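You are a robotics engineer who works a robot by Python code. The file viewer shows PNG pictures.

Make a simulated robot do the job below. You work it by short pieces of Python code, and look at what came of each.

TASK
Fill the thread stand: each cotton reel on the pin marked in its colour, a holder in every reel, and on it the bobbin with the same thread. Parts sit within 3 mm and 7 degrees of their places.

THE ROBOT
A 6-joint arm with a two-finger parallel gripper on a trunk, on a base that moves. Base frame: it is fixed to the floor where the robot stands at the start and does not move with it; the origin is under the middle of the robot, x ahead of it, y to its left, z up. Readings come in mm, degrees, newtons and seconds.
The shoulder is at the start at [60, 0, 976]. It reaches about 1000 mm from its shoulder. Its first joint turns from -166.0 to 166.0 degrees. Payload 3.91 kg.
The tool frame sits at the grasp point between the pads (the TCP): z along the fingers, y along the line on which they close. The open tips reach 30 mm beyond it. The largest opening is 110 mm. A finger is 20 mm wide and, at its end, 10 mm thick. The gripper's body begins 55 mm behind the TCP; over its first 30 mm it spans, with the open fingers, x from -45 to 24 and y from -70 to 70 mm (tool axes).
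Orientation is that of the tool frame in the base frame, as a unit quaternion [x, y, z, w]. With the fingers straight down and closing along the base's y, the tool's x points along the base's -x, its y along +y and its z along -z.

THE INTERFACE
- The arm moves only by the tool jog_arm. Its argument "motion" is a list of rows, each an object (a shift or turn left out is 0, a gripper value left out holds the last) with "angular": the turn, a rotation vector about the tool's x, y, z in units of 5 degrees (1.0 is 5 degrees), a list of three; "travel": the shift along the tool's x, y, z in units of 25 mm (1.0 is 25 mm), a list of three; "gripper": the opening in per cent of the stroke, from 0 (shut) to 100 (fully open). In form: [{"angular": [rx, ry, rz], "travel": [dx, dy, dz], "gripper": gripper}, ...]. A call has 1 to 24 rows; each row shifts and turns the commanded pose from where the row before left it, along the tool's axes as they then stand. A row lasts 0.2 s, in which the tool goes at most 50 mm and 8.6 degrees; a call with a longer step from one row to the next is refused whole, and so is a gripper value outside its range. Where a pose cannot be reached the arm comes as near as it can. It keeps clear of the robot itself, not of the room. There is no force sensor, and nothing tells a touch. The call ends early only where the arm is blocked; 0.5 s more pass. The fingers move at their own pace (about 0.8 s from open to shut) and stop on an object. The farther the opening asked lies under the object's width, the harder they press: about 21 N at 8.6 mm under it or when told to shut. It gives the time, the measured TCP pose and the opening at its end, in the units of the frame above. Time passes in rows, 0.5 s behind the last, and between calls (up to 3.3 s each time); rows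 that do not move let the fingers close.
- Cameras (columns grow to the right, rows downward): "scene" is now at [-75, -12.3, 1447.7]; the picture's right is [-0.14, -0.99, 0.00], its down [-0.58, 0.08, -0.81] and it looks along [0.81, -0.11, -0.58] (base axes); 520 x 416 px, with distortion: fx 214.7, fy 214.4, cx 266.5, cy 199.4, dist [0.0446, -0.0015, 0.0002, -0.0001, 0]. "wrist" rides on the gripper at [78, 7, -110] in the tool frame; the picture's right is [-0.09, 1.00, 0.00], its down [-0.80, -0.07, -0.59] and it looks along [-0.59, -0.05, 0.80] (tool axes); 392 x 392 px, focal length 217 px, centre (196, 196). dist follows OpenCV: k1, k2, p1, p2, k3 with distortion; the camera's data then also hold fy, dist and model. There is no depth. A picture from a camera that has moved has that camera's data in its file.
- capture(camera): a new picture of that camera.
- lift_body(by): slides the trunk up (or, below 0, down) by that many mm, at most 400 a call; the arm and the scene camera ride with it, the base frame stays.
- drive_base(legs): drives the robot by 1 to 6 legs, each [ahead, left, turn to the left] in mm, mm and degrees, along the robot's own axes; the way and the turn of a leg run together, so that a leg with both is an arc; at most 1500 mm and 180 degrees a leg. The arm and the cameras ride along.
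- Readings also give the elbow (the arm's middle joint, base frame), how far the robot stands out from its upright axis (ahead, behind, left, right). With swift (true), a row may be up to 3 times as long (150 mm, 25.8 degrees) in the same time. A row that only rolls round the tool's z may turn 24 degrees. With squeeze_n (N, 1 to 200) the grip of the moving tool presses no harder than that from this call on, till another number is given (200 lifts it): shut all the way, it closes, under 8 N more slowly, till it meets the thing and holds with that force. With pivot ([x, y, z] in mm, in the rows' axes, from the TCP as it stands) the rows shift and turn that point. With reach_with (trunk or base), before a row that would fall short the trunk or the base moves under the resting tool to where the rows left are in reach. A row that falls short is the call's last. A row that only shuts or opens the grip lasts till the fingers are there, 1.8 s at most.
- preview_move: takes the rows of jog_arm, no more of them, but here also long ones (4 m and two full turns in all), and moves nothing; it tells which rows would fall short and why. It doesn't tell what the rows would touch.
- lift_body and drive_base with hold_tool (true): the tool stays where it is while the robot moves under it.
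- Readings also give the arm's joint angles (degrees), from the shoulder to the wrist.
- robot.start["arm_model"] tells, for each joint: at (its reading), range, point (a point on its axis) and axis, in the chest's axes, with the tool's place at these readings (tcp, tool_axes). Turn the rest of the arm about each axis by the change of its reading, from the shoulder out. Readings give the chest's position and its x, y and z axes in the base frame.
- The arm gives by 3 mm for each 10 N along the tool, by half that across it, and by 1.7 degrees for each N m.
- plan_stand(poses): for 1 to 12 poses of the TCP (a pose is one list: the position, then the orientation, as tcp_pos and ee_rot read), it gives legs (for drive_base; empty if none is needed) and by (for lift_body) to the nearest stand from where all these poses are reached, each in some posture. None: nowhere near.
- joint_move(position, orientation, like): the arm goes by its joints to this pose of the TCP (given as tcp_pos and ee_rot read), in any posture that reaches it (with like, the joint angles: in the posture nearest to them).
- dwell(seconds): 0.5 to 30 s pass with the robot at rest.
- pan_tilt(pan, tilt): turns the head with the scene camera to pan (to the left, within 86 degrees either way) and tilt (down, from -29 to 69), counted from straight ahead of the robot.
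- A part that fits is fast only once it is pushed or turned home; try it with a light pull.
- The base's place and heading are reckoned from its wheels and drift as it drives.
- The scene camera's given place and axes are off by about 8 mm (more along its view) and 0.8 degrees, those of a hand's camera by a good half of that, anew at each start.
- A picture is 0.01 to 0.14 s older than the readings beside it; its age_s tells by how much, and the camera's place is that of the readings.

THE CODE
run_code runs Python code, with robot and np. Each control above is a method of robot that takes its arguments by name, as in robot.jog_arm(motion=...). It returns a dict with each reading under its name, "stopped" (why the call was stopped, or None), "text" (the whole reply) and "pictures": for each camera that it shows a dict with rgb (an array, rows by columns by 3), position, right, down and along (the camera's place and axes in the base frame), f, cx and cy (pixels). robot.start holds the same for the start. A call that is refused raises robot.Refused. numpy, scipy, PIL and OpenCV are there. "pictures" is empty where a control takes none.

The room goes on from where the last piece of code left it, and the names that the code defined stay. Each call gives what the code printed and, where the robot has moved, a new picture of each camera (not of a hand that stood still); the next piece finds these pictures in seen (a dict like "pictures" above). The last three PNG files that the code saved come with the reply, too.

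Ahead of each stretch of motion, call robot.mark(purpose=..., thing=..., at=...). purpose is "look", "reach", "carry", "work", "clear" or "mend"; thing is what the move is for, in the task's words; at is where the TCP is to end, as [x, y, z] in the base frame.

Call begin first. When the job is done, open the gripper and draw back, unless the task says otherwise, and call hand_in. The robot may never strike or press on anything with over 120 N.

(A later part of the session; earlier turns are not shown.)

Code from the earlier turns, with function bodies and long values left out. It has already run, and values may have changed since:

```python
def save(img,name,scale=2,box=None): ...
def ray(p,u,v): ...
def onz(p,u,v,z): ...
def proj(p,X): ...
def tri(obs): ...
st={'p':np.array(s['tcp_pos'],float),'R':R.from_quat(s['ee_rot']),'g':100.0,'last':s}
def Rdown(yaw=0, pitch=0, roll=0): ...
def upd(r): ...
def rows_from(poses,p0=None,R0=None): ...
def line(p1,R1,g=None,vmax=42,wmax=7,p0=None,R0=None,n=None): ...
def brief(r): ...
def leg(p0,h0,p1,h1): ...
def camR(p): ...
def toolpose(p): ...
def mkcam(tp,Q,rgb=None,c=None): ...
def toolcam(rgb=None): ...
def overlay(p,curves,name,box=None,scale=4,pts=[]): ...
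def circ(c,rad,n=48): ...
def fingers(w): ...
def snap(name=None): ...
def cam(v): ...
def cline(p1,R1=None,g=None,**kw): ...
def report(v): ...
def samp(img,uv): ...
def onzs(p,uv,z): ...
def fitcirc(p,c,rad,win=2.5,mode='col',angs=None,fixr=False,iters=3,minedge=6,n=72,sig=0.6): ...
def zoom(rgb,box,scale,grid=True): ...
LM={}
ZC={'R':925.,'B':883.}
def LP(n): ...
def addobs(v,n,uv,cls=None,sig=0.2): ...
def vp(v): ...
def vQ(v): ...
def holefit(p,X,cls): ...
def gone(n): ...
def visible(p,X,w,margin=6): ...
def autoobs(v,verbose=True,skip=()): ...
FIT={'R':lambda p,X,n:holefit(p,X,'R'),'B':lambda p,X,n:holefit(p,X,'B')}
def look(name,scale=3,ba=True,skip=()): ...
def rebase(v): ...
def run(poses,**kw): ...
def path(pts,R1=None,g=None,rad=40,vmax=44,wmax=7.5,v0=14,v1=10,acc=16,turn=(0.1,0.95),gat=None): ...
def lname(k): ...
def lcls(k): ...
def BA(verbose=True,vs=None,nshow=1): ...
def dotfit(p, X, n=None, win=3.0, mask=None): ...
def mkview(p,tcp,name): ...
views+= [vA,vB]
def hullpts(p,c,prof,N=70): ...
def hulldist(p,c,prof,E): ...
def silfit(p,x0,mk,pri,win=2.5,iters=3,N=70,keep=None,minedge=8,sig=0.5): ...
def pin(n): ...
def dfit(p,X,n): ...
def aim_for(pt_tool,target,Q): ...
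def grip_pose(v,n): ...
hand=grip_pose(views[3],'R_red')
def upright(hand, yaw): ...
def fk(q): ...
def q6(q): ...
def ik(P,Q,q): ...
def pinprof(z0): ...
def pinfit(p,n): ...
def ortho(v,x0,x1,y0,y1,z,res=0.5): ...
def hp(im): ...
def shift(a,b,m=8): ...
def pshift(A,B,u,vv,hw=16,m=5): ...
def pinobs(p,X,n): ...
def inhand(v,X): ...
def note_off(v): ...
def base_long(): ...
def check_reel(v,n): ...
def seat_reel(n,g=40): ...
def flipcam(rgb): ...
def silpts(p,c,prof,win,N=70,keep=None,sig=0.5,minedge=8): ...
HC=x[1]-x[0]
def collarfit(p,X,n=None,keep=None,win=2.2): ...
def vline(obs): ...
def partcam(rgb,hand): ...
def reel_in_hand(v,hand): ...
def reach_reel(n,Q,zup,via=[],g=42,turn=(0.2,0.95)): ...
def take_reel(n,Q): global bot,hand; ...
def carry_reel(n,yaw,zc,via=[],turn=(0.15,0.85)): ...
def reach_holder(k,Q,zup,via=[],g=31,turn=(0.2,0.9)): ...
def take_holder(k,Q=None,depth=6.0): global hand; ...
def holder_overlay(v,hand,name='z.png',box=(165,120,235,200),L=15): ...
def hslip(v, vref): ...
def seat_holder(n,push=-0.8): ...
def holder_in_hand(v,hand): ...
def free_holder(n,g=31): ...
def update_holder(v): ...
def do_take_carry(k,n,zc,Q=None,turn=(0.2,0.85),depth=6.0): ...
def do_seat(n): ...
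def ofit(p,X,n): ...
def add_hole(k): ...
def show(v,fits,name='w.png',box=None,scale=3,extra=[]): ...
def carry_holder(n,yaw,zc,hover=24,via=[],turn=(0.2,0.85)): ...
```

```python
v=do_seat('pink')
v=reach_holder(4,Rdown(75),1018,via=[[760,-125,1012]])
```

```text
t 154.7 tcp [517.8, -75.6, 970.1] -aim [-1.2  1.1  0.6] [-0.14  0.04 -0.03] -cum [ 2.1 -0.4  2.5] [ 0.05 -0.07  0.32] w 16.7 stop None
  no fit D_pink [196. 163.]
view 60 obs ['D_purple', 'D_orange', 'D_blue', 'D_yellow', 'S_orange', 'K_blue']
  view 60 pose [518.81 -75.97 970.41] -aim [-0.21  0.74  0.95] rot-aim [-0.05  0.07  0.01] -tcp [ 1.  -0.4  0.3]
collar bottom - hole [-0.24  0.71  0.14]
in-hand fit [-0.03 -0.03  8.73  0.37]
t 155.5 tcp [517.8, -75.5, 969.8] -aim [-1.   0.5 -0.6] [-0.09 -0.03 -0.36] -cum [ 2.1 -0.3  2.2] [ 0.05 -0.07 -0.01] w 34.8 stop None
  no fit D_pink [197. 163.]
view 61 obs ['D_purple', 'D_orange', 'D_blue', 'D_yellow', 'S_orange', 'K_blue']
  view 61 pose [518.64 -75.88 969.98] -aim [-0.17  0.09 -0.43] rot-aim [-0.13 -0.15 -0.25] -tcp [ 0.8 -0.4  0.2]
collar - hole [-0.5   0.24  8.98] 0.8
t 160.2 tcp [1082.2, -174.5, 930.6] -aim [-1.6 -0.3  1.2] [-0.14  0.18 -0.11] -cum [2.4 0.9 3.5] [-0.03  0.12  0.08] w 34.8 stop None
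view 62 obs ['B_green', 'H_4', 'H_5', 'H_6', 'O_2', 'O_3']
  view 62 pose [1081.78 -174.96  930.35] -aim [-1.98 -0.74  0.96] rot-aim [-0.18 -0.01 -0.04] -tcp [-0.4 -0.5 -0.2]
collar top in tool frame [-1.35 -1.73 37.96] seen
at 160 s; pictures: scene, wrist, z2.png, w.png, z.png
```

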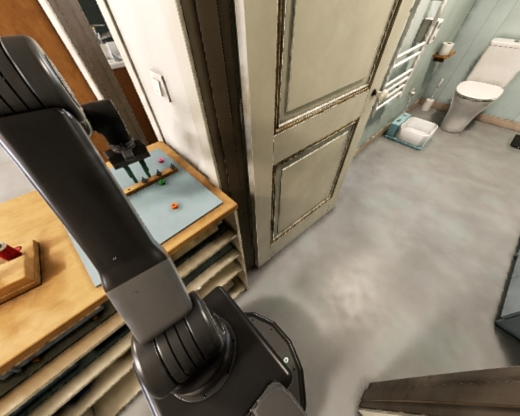

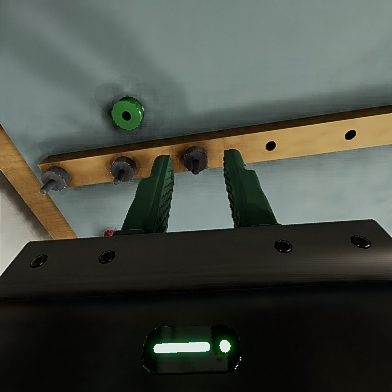

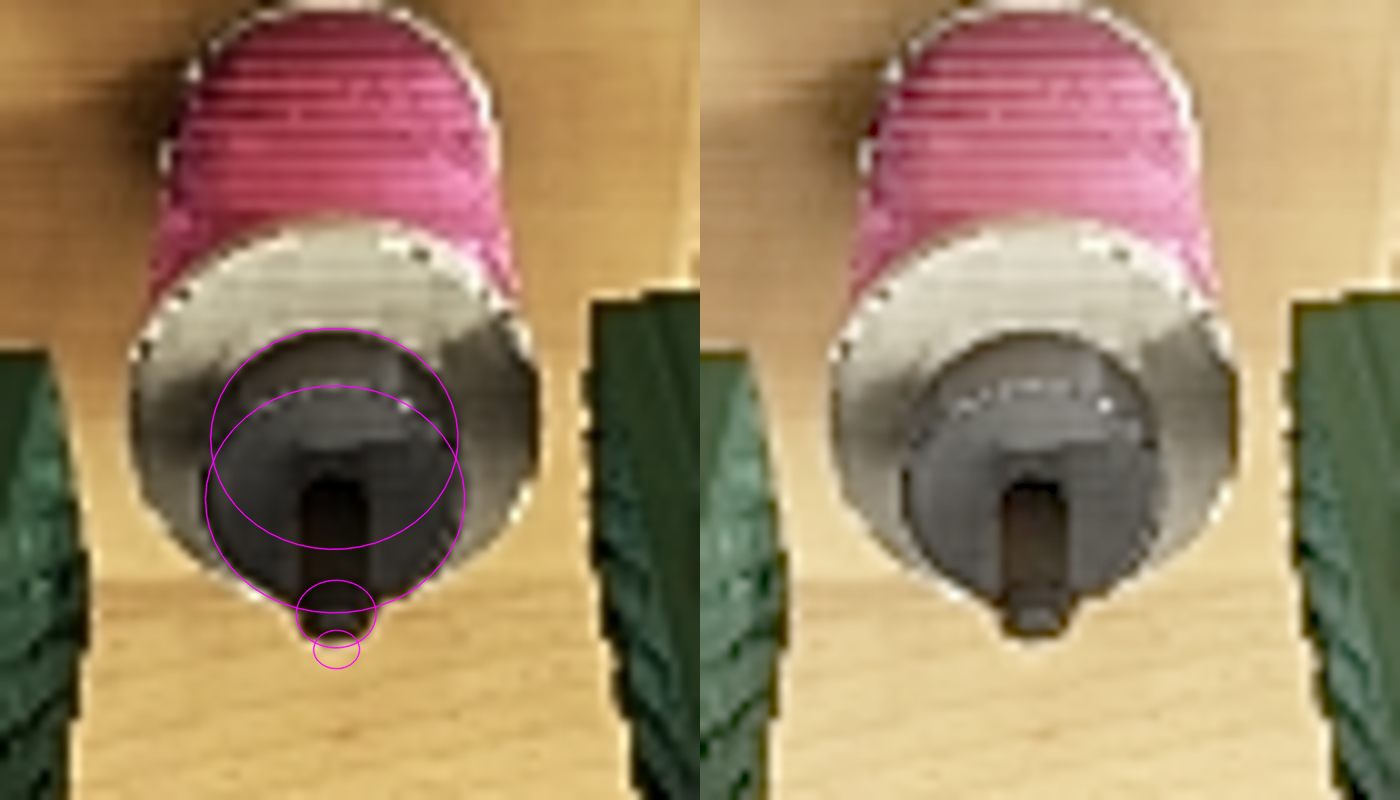

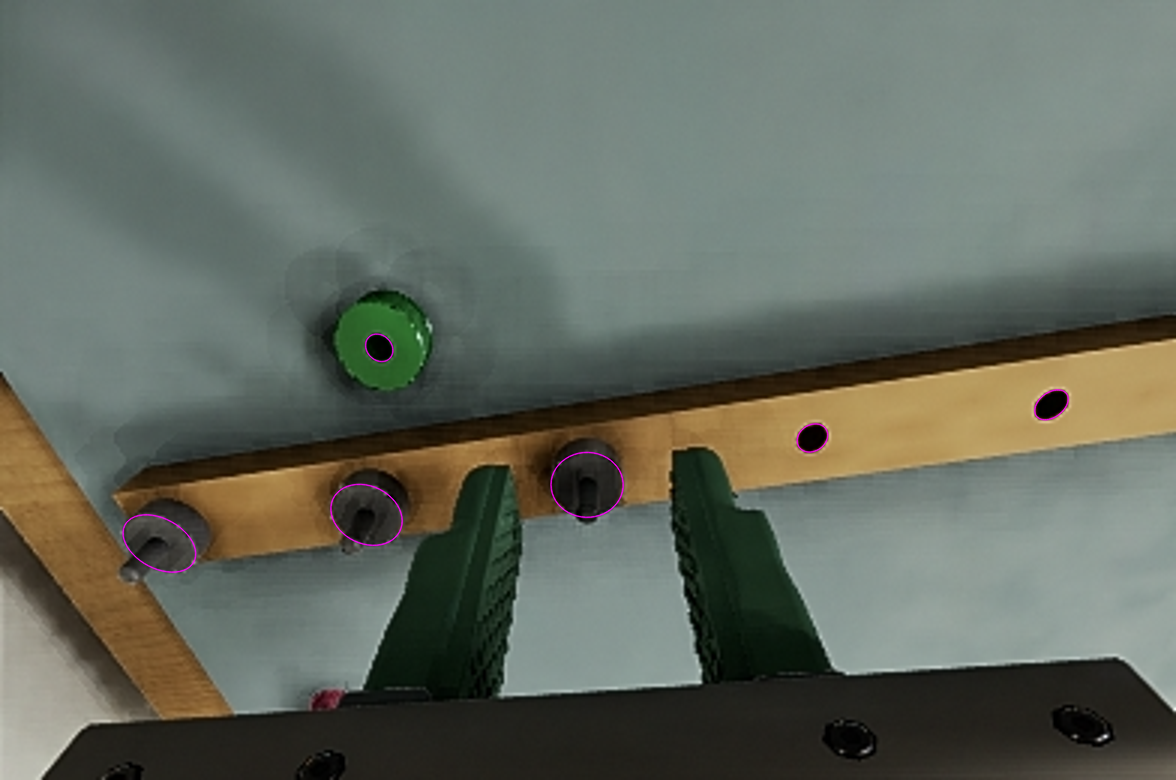

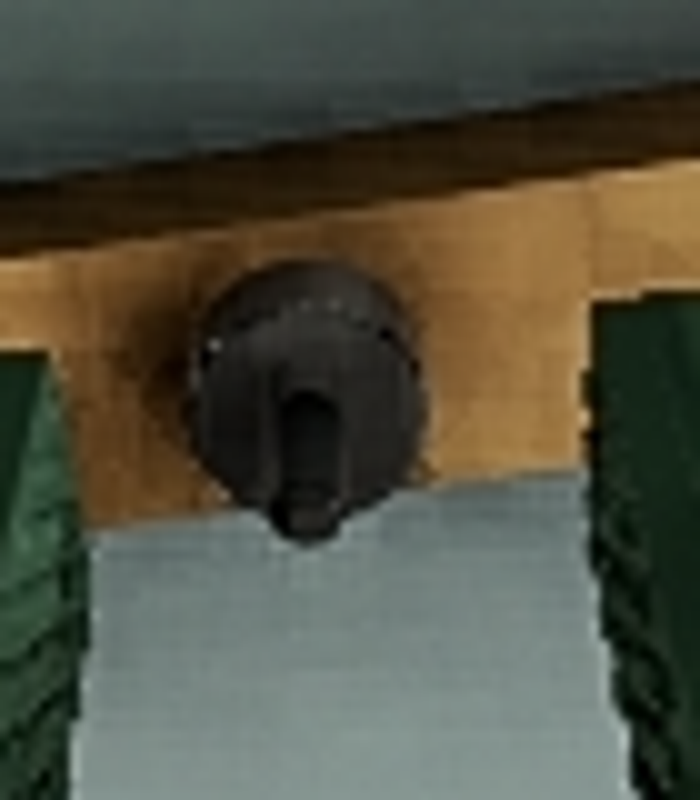

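```python
v=do_take_carry(4,'orange',1025);add_hole(4)
```

```text
t 161.6 tcp [1085.7, -174.5, 916.1] -aim [ 1.9 -0.4 -0.3] [ 0.04  0.19 -0.08] -cum [3.9 0.1 3. ] [-0.03  0.12  0.08] w 17.0 stop None
view 63 obs ['B_green', 'H_5', 'H_6', 'O_2', 'O_3']
  view 63 pose [1084.66 -174.67  915.78] -aim [ 0.86 -0.53 -0.62] rot-aim [-0.07  0.12  0.04] -tcp [-1.  -0.2 -0.3]
by old place [-0.31  0.92 23.38]
in-hand fit at grip [0.15 0.05 8.76 0.34]
t 166.8 tcp [524.1, -159.8, 1022.6] -aim [0.3 1.3 1. ] [ 0.03  0.04 -0.11] -cum [ 3.3 -1.3  2.7] [ 0.06 -0.03  0.11] w 17.0 stop None
  no fit D_orange [197. 153.]
  no fit D_pink [222. 195.]
  no fit D_blue [172. 195.]
  no fit K_blue [166. 207.]
  no fit K_pink [230. 208.]
view 64 obs ['D_red', 'D_green', 'D_purple', 'D_yellow', 'S_green', 'S_purple', 'K_red', 'K_yellow']
  view 64 pose [ 523.84 -159.41 1022.76] -aim [0.08 1.73 1.19] rot-aim [-0.12 -0.01 -0.14] -tcp [-0.3  0.4  0.2]
collar bottom - hole [ 0.08  1.69 24.16]
in-hand fit [ 0.23 -0.01  8.77  0.33]
at 167 s; pictures: scene, wrist, w.png, z.png
```

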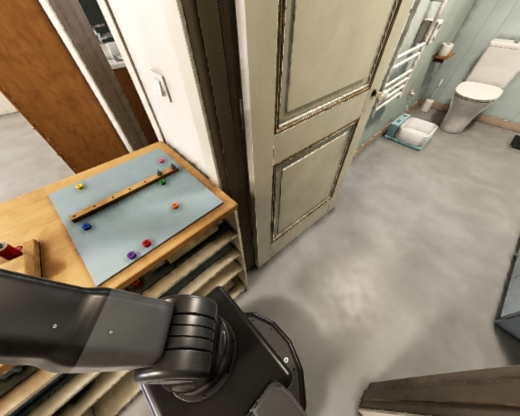

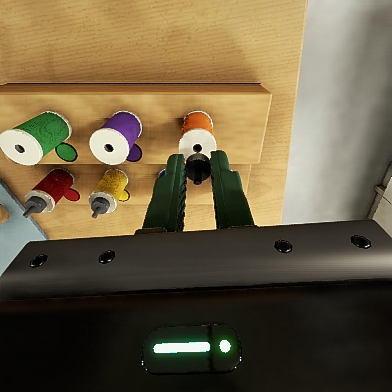

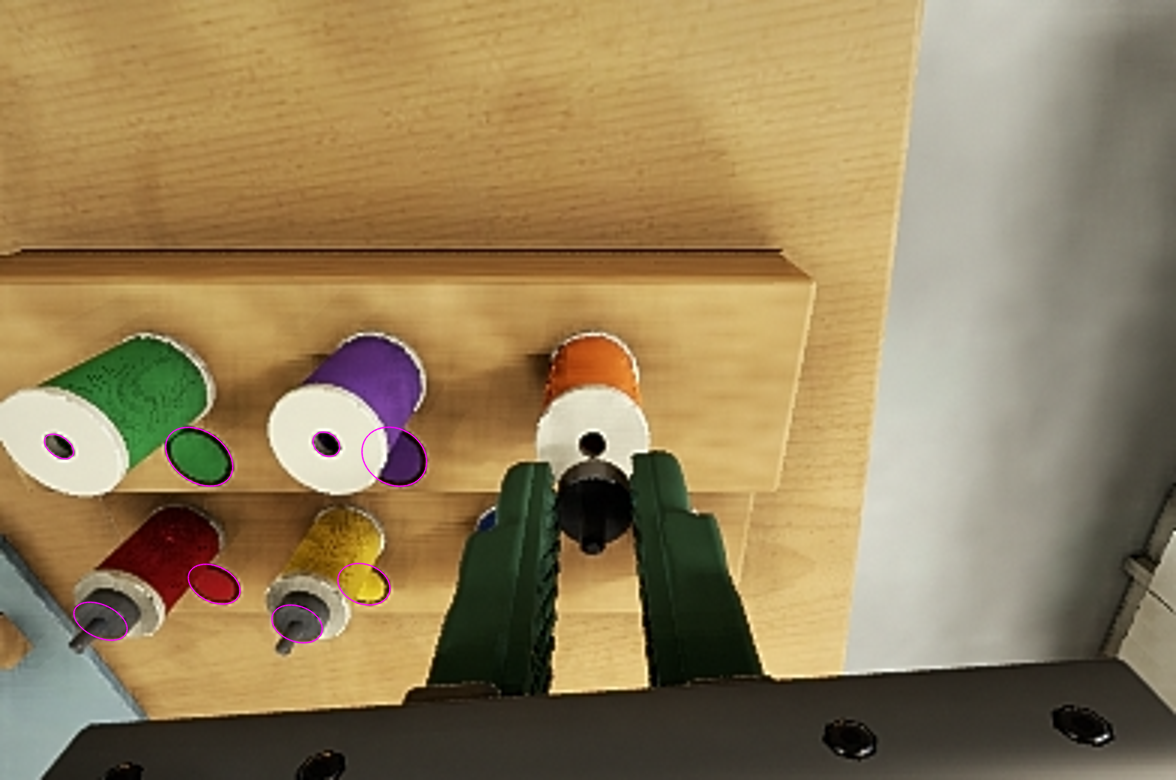

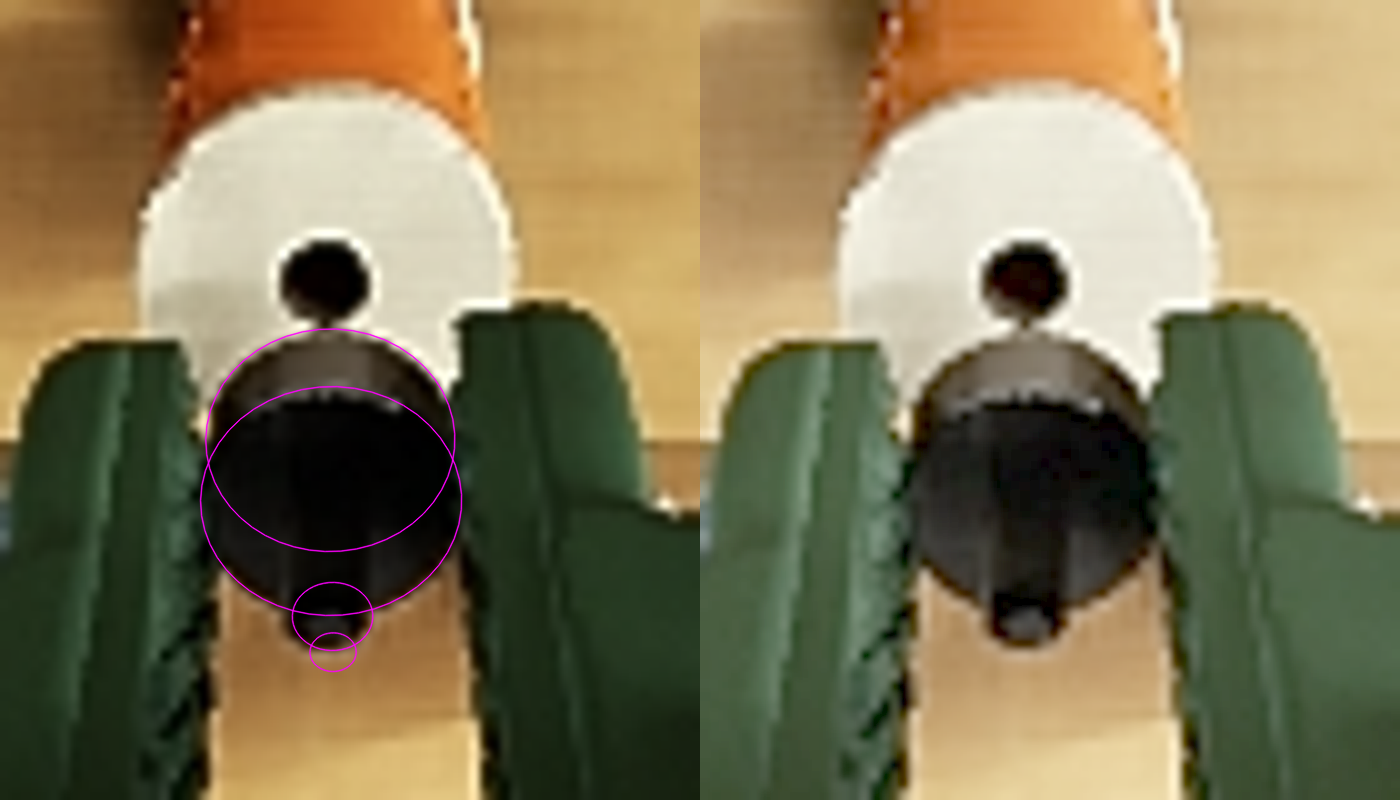

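```python
v=do_seat('orange')
v=reach_holder(5,Rdown(75),1042)
```

```text
t 168.8 tcp [522.8, -161.8, 998.7] -aim [-0.9 -0.5  0.9] [0.14 0.05 0.02] -cum [ 2.2 -1.4  3.7] [ 0.06 -0.03  0.11] w 17.0 stop None
  no fit D_orange [197. 165.]
  no fit D_pink [223. 207.]
  no fit D_blue [170. 207.]
  no fit D_yellow [117. 207.]
  no fit K_blue [162. 224.]
view 65 obs ['D_red', 'D_green', 'D_purple', 'S_purple', 'K_red', 'K_yellow']
  view 65 pose [ 523.02 -161.49  998.82] -aim [-0.67 -0.16  1.01] rot-aim [ 0.02 -0.1   0.15] -tcp [0.2 0.3 0.1]
collar bottom - hole [-0.62 -0.15  0.21]
in-hand fit [ 0.   -0.09  8.8   0.35]
t 169.8 tcp [523.3, -161.9, 997.3] -aim [ 0.3 -0.4 -1.5] [ 0.29  0.13 -0.13] -cum [ 2.7 -1.5  2.3] [ 0.22 -0.05  0.11] w 33.9 stop None
  no fit D_orange [197. 165.]
  no fit D_pink [224. 208.]
  no fit D_blue [170. 208.]
  no fit D_yellow [117. 208.]
  no fit K_blue [163. 225.]
view 66 obs ['D_red', 'D_green', 'D_purple', 'S_purple', 'K_red', 'K_yellow']
  view 66 pose [ 523.04 -161.24  996.97] -aim [ 0.02  0.25 -1.85] rot-aim [ 0.13  0.   -0.12] -tcp [-0.3  0.7 -0.3]
collar - hole [-0.45 -0.07  8.62] 0.8
t 174.6 tcp [1138.2, -187.3, 929.6] -aim [-0.5 -1.8  0.2] [ 0.07 -0.09 -0.11] -cum [2.4 0.  3.2] [ 0.08 -0.15  0.08] w 33.9 stop None
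view 67 obs ['B_green', 'H_5', 'H_6', 'O_3', 'O_4']
  view 67 pose [1139.14 -188.34  929.27] -aim [ 0.39 -2.82 -0.13] rot-aim [ 0.02 -0.04 -0.01] -tcp [ 0.9 -1.  -0.3]
collar top in tool frame [-2.62  1.21 36.83] seen
at 175 s; pictures: scene, wrist, z2.png, w.png, z.png
```

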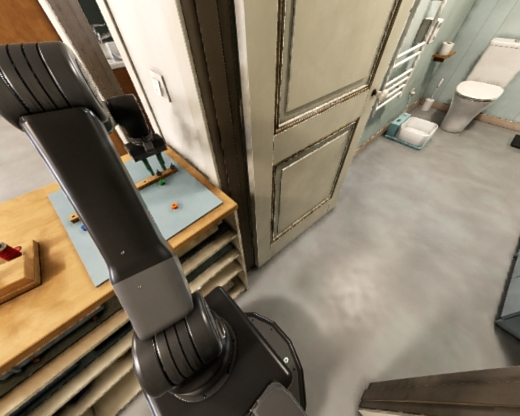

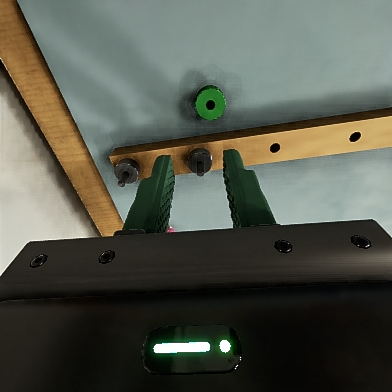

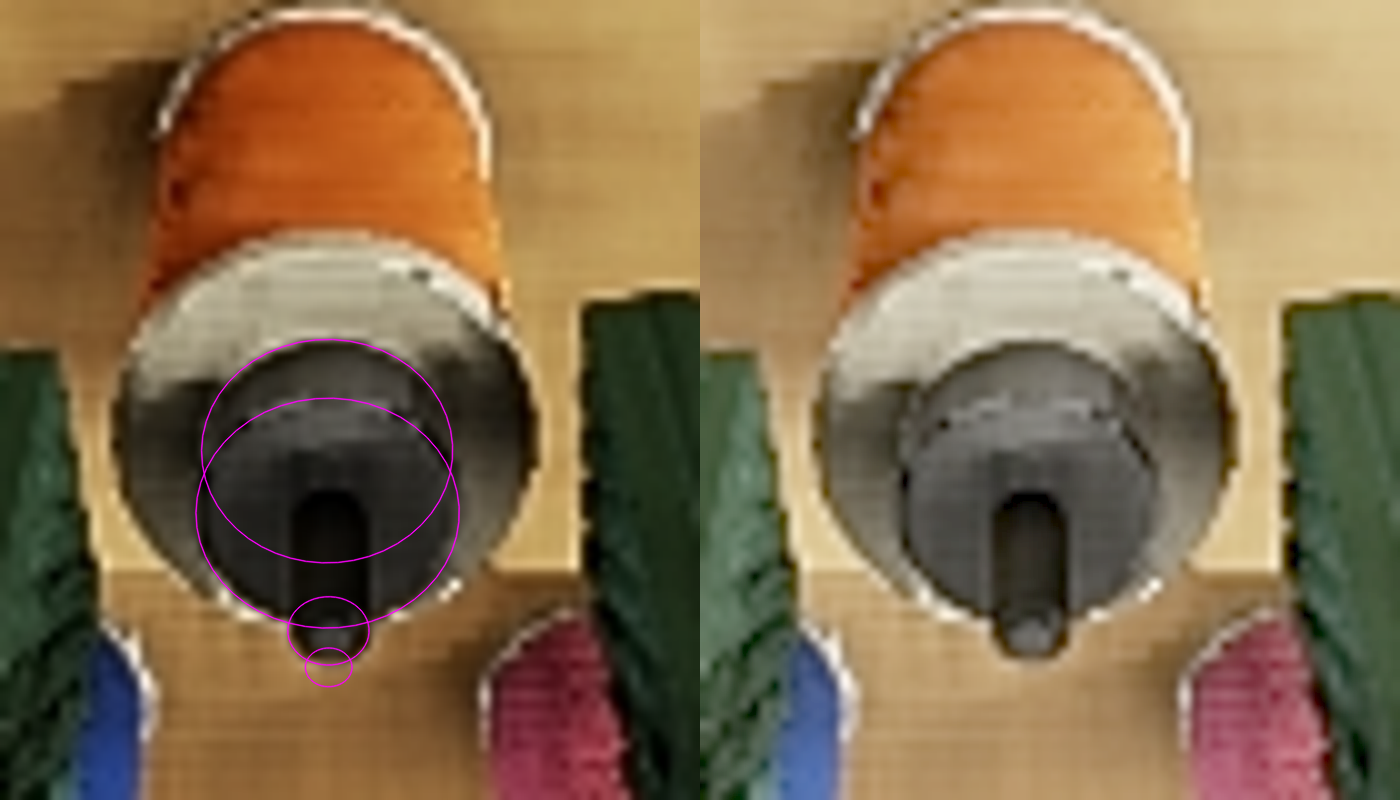

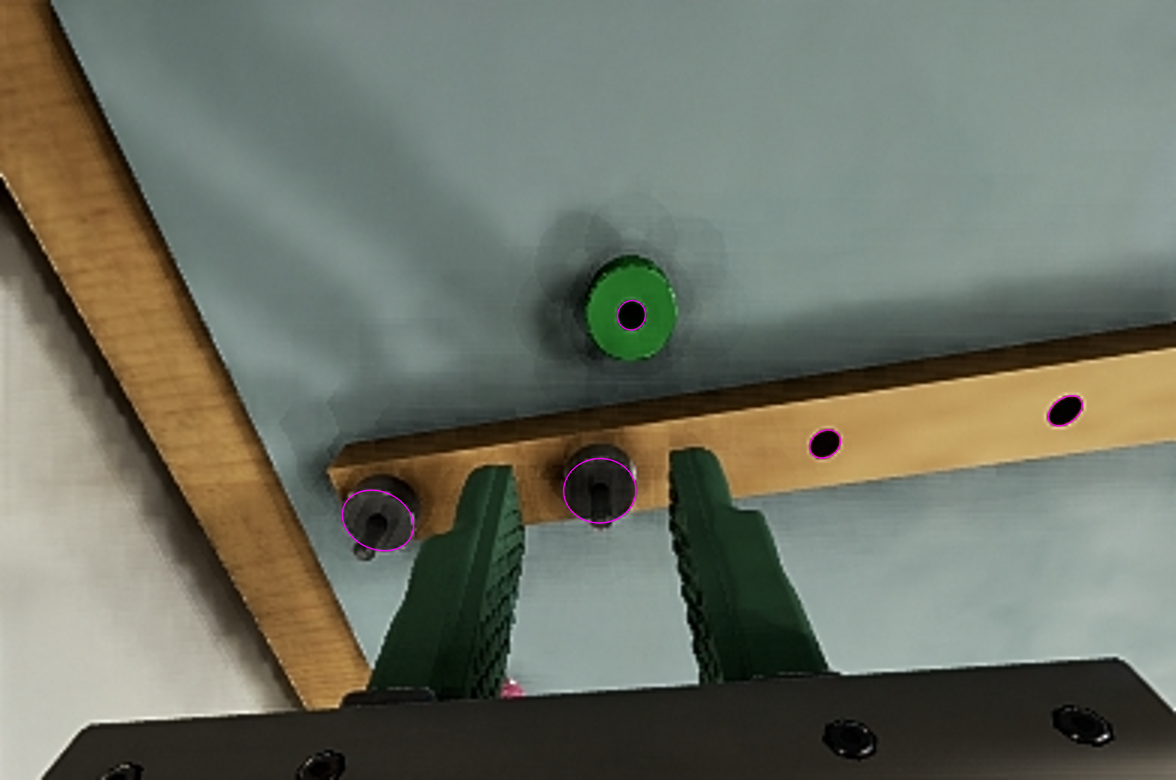

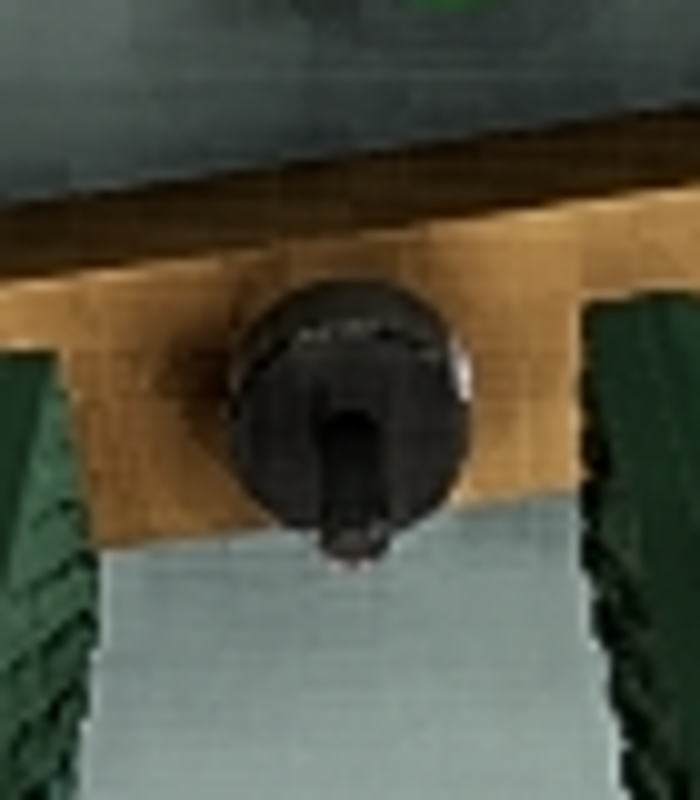

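```python
v=do_take_carry(5,'purple',1025);add_hole(5)
```

```text
t 176.0 tcp [1138.1, -185.0, 914.3] -aim [-0.6  0.5 -2.1] [-0.04 -0.12 -0.1 ] -cum [ 2.8 -0.5  0.8] [-0.01 -0.22  0.08] w 16.8 stop None
view 68 obs ['B_green', 'H_6', 'O_3', 'O_4']
  view 68 pose [1138.12 -183.92  915.47] -aim [-0.54  1.58 -0.96] rot-aim [-0.04  0.02 -0.06] -tcp [0.  1.1 1.2]
by old place [ 1.36 -0.94 23.04]
in-hand fit at grip [-0.05 -0.11  8.7   0.32]
t 181.1 tcp [590.9, -183.5, 1022.5] -aim [1.1 0.7 1.2] [-0.01 -0.16 -0.11] -cum [ 3.8 -1.4  2.8] [-0.01 -0.26  0.05] w 16.8 stop None
  no fit D_purple [198. 151.]
  no fit D_blue [223. 194.]
  no fit D_yellow [172. 194.]
  no fit K_yellow [165. 207.]
  no fit K_blue [231. 206.]
view 69 obs ['B_blue', 'D_red', 'D_green', 'D_orange', 'D_pink', 'S_green', 'K_red', 'O_0', 'K_pink', 'K_orange']
  view 69 pose [ 590.83 -183.4  1022.48] -aim [1.06 0.77 1.2 ] rot-aim [ 0.   -0.04 -0.05] -tcp [-0.1  0.1 -0. ]
collar bottom - hole [ 1.07  0.77 24.2 ]
in-hand fit [-0.06 -0.05  8.75  0.32]
at 181 s; pictures: scene, wrist, w.png, z.png
```

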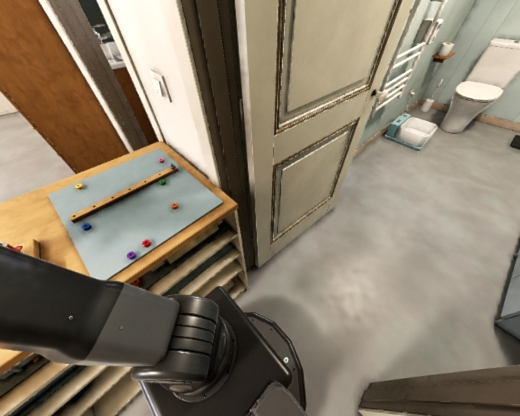

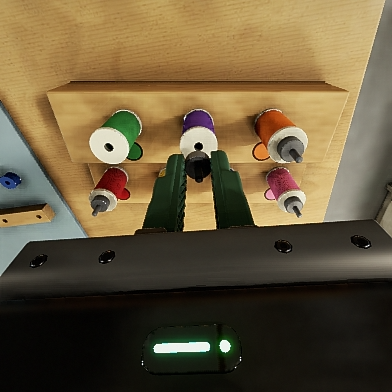

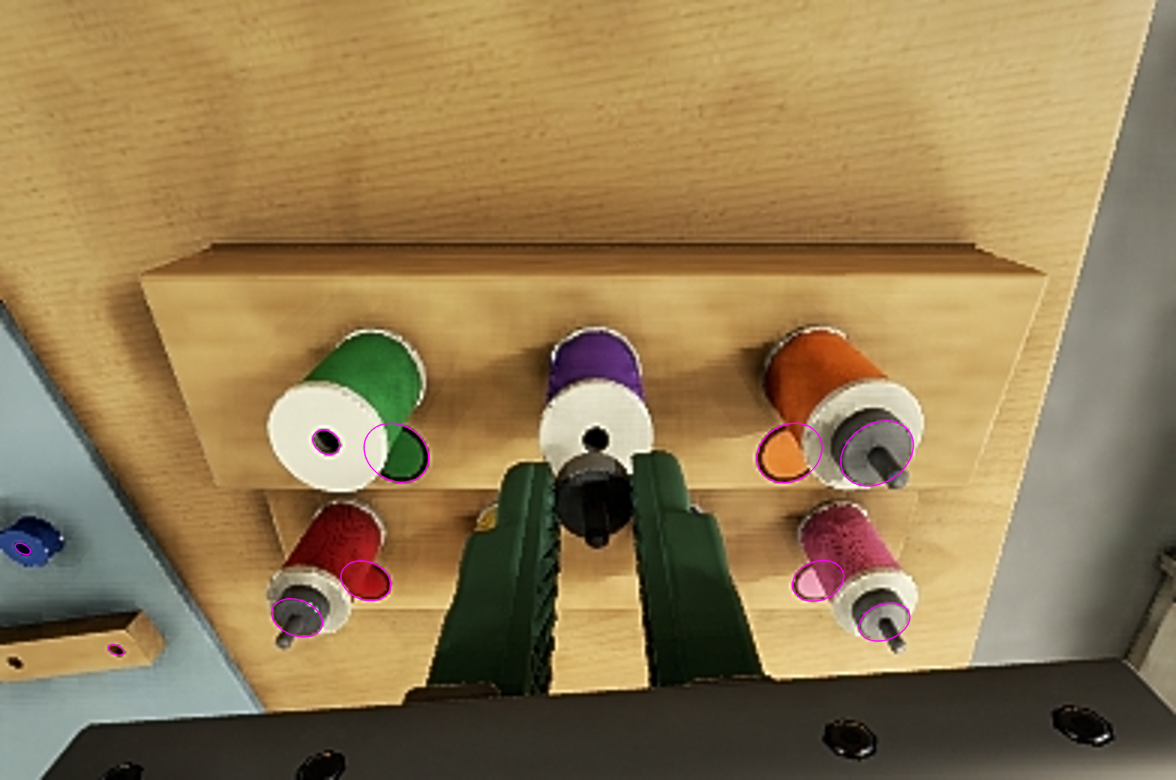

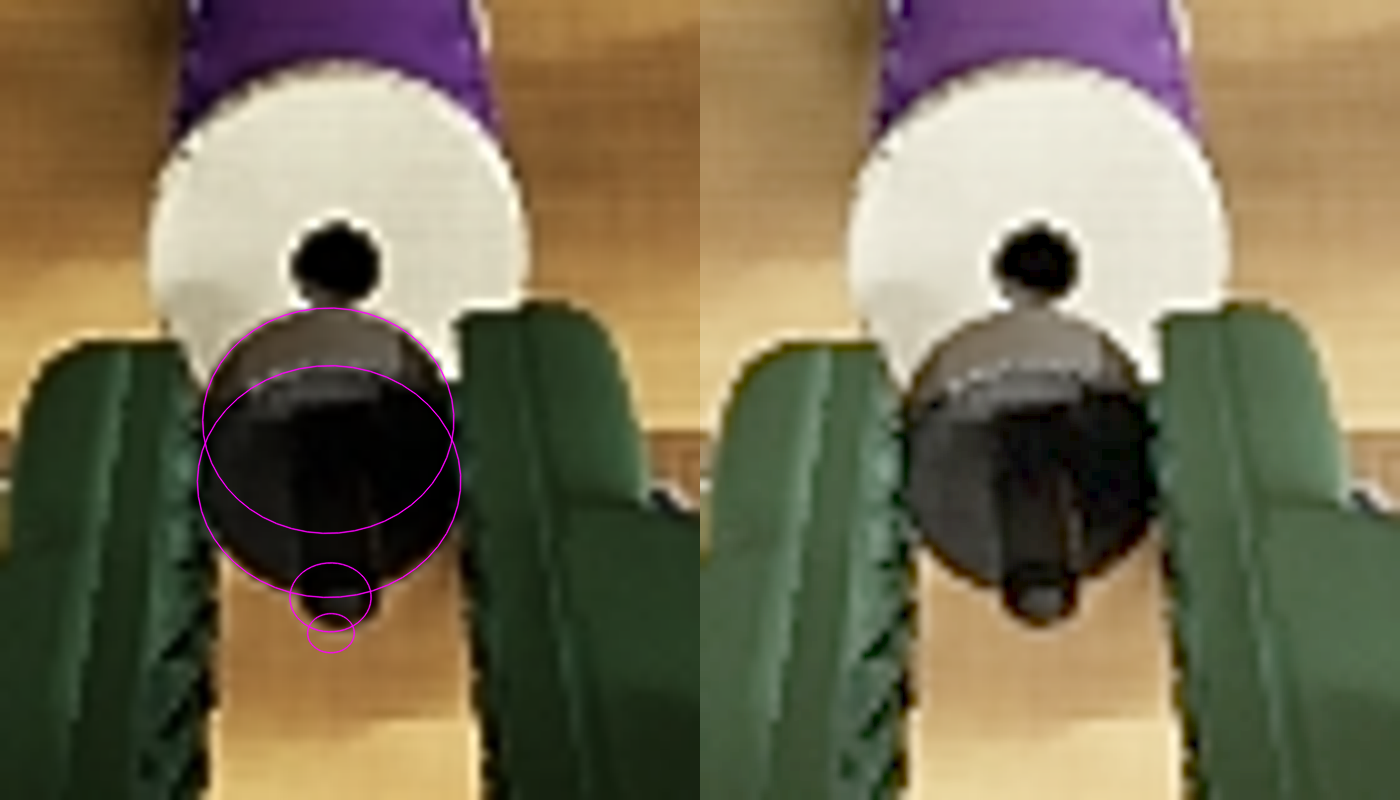

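```python
hand['top'][1]-=0.4
v,B=seat_holder('purple');hand['top'][1]+=0.4;d=update_holder(v);assert abs(B[2])<1.8 and np.abs(d[:2]).max()<0.6
v=free_holder('purple')
# wall: where is it, from the wrist views near it
for i,uv in((67,(0,60)),(67,(100,236)),(32,(66,151)),(32,(391,182))): print(onz(cam(views[i]),*uv,865).round(1))
save(views[67]['rgb'],'z.png',4,(0,0,200,260))
```

```text
t 183.0 tcp [590.9, -182.0, 999.2] -aim [1.6 2.  1.7] [ 0.01  0.04 -0.06] -cum [5.3 0.7 4.5] [ 0.02 -0.1   0.05] w 16.8 stop None
  no fit D_purple [197. 161.]
  no fit D_pink [277. 204.]
  no fit D_blue [224. 204.]
  no fit D_yellow [170. 204.]
  no fit K_yellow [161. 221.]
  no fit K_blue [234. 220.]
view 70 obs ['D_red', 'D_green', 'D_orange', 'S_green', 'K_red', 'O_0', 'K_orange']
  view 70 pose [ 590.12 -182.88  998.59] -aim [0.77 1.11 1.12] rot-aim [0.   0.09 0.01] -tcp [-0.8 -0.9 -0.6]
collar bottom - hole [0.73 1.12 0.32]
in-hand fit [ 0.01 -0.02  8.78  0.31]
t 183.7 tcp [590.3, -180.9, 996.3] -aim [ 0.2  2.  -2.3] [-0.15 -0.03 -0.07] -cum [4.7 1.8 1.6] [-0.15 -0.08  0.05] w 33.8 stop None
  no fit D_purple [196. 162.]
  no fit D_pink [278. 205.]
  no fit D_blue [224. 205.]
  no fit D_yellow [169. 205.]
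  no fit K_yellow [160. 223.]
  no fit K_blue [233. 223.]
view 71 obs ['D_red', 'D_green', 'D_orange', 'S_green', 'K_red', 'O_0', 'K_orange']
  view 71 pose [ 589.69 -182.43  996.09] -aim [-0.42  0.45 -2.5 ] rot-aim [-0.09 -0.17  0.01] -tcp [-0.6 -1.5 -0.2]
collar - hole [-0.01  0.95  8.92] 0.6714285714285714
[1241.1 -289.9  865. ]
[1278.5 -125.4  865. ]
[1192.5 -503.9  865. ]
[1274.6 -130.5  865. ]
at 184 s; pictures: scene, wrist, w.png, z2.png, z.png
```

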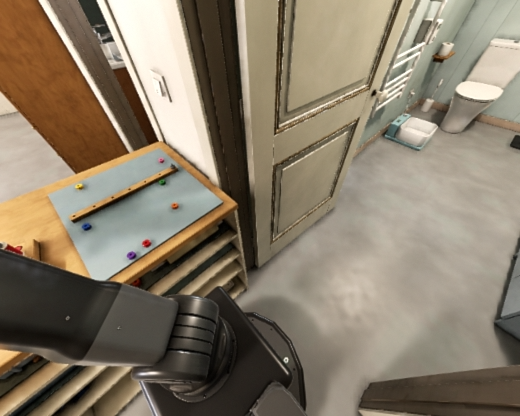

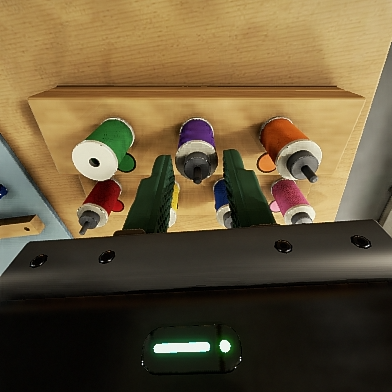

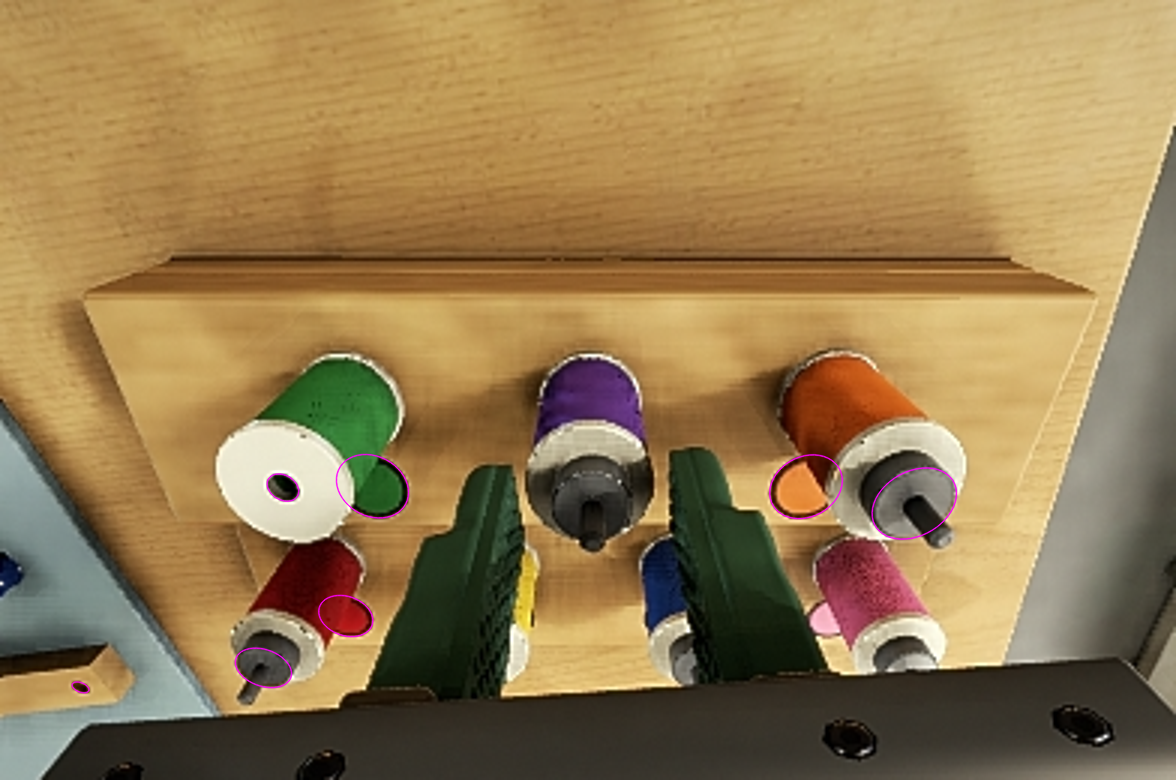

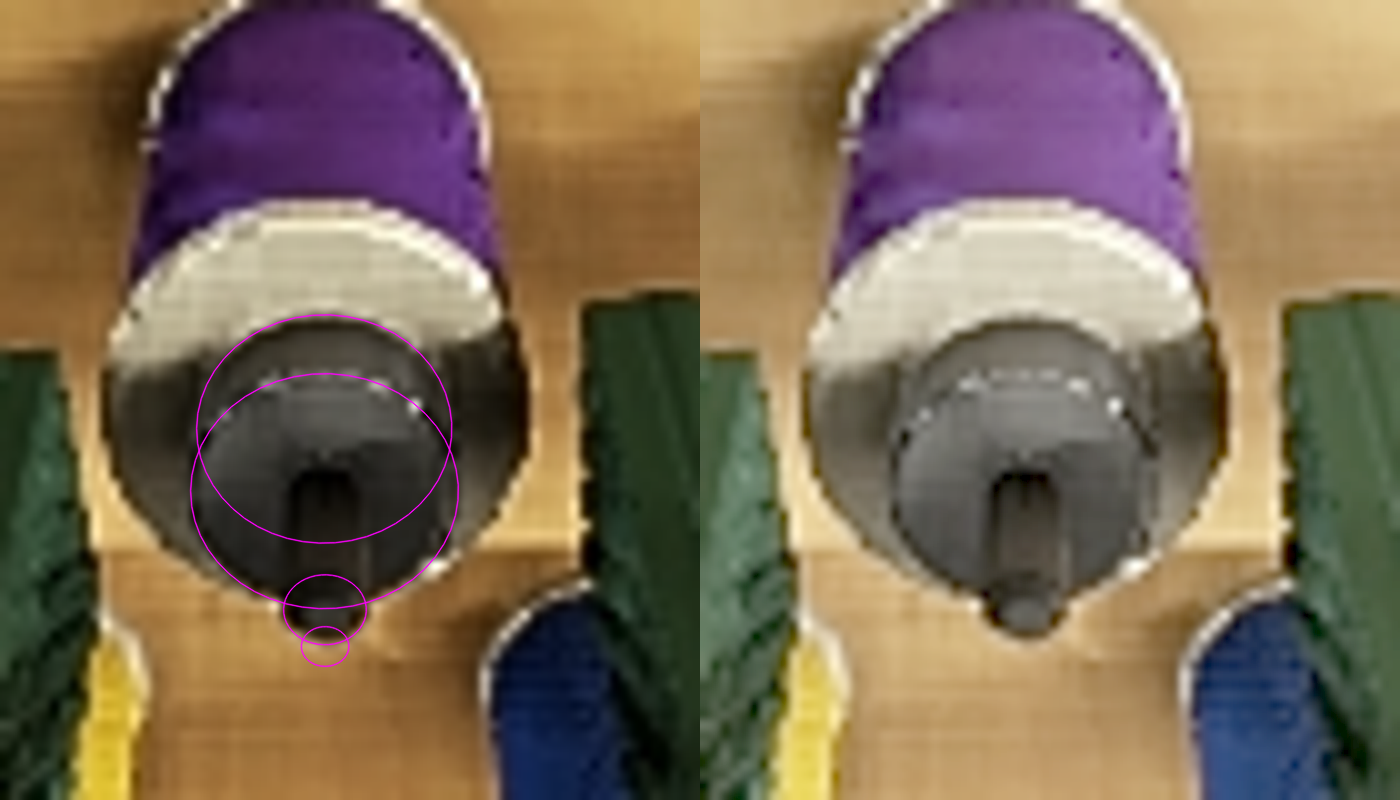

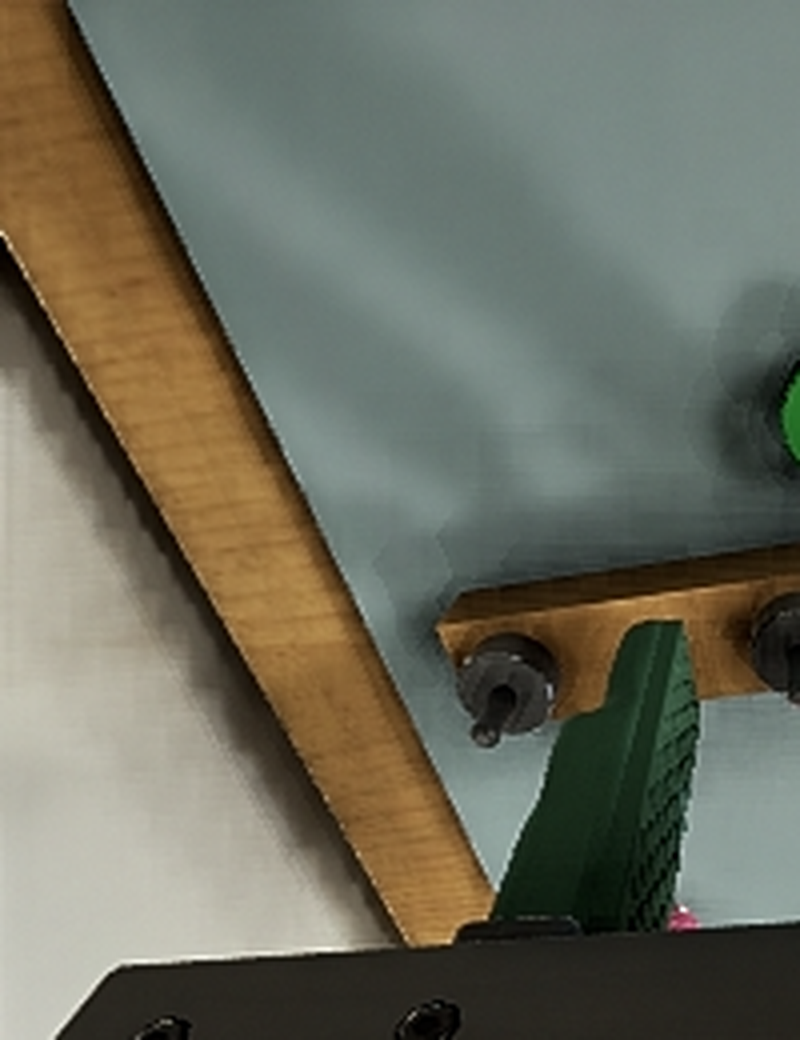

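```python
QW=Rdown(-6,8)
v=reach_holder(6,QW,1042,g=34,turn=(0.12,0.72))
```

```text
t 188.7 tcp [1189.8, -195.7, 928.2] -aim [ 0.4  0.8 -0.9] [ 0.52 -0.07  0.17] -cum [3.6 1.9 2.7] [ 0.48 -0.17  0.31] w 37.9 stop None
view 72 obs ['B_green', 'B_pink', 'H_6', 'O_5']
  view 72 pose [1189.76 -195.33  928.27] -aim [ 0.39  1.21 -0.79] rot-aim [ 0.51 -0.12  0.17] -tcp [-0.   0.4  0.1]
collar top in tool frame [ 1.14 -1.62 35.93] seen
at 189 s; pictures: scene, wrist, w.png, z.png
```

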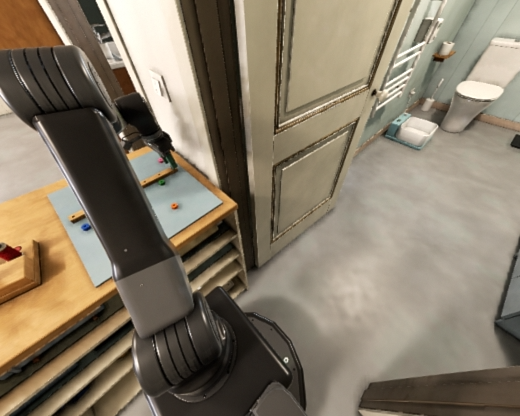

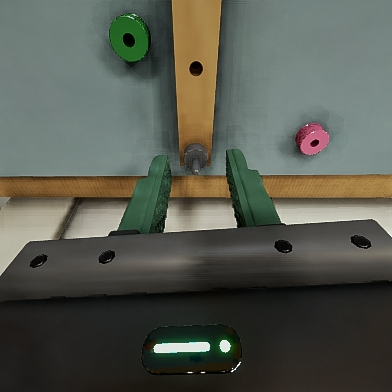

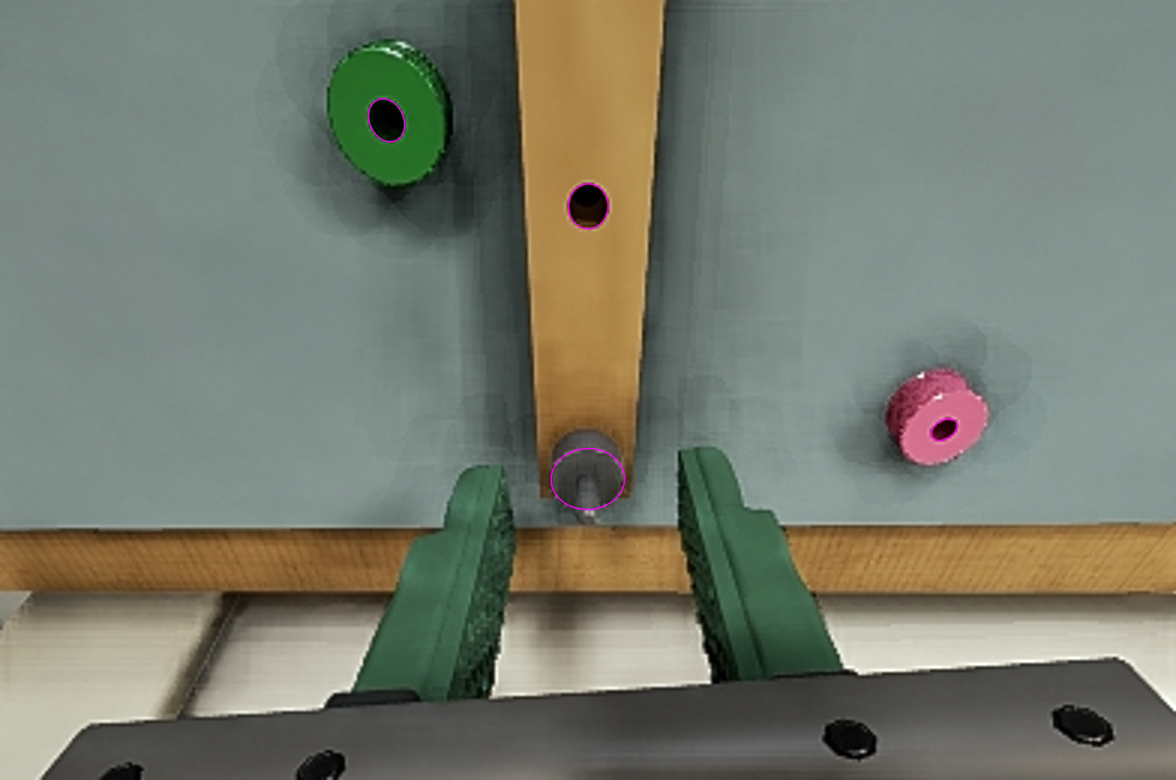

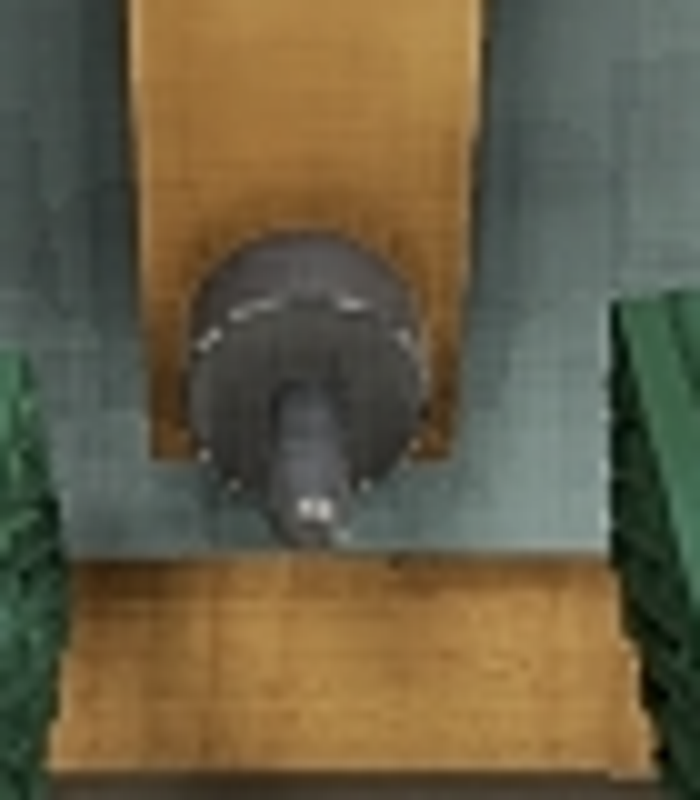

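```python
v=do_take_carry(6,'green',1020,Q=QW,turn=(0.24,0.9),depth=5.4);add_hole(6)
```

```text
t 190.1 tcp [1189.8, -196.5, 917.4] -aim [0.4 0.1 0.6] [-0.24  0.2  -0.34] -cum [4.1 2.4 3.3] [ 0.24 -0.02 -0.03] w 16.4 stop None
view 73 obs ['B_green', 'B_pink', 'O_5']
  view 73 pose [1189.83 -197.17  916.59] -aim [ 0.46 -0.59 -0.24] rot-aim [-0.31  0.29 -0.35] -tcp [ 0.  -0.7 -0.8]
by old place [-0.37  0.71 24.34]
in-hand fit at grip [0.42 0.04 8.85 0.29]
t 195.4 tcp [656.0, -213.9, 1021.6] -aim [ 0.9 -0.8 -0.9] [-0.17  0.2   0.27] -cum [ 4.1 -2.   0.3] [-0.1   0.08  0.39] w 16.4 stop None
  no fit D_red [172. 181.]
  no fit D_green [198. 143.]
  no fit D_blue [272. 181.]
  no fit D_yellow [222. 181.]
  no fit K_red [165. 198.]
  no fit K_yellow [229. 198.]
view 74 obs ['B_blue', 'D_purple', 'D_orange', 'D_pink', 'O_0', 'O_1', 'O_2', 'K_blue', 'K_pink', 'K_purple']
  view 74 pose [ 656.89 -214.06 1021.49] -aim [ 1.82 -0.92 -1.04] rot-aim [-0.11  0.04  0.19] -tcp [ 0.9 -0.2 -0.1]
collar bottom - hole [ 1.81 -0.98 21.98]
in-hand fit [0.4  0.01 8.76 0.31]
at 195 s; pictures: scene, wrist, w.png, z.png
```

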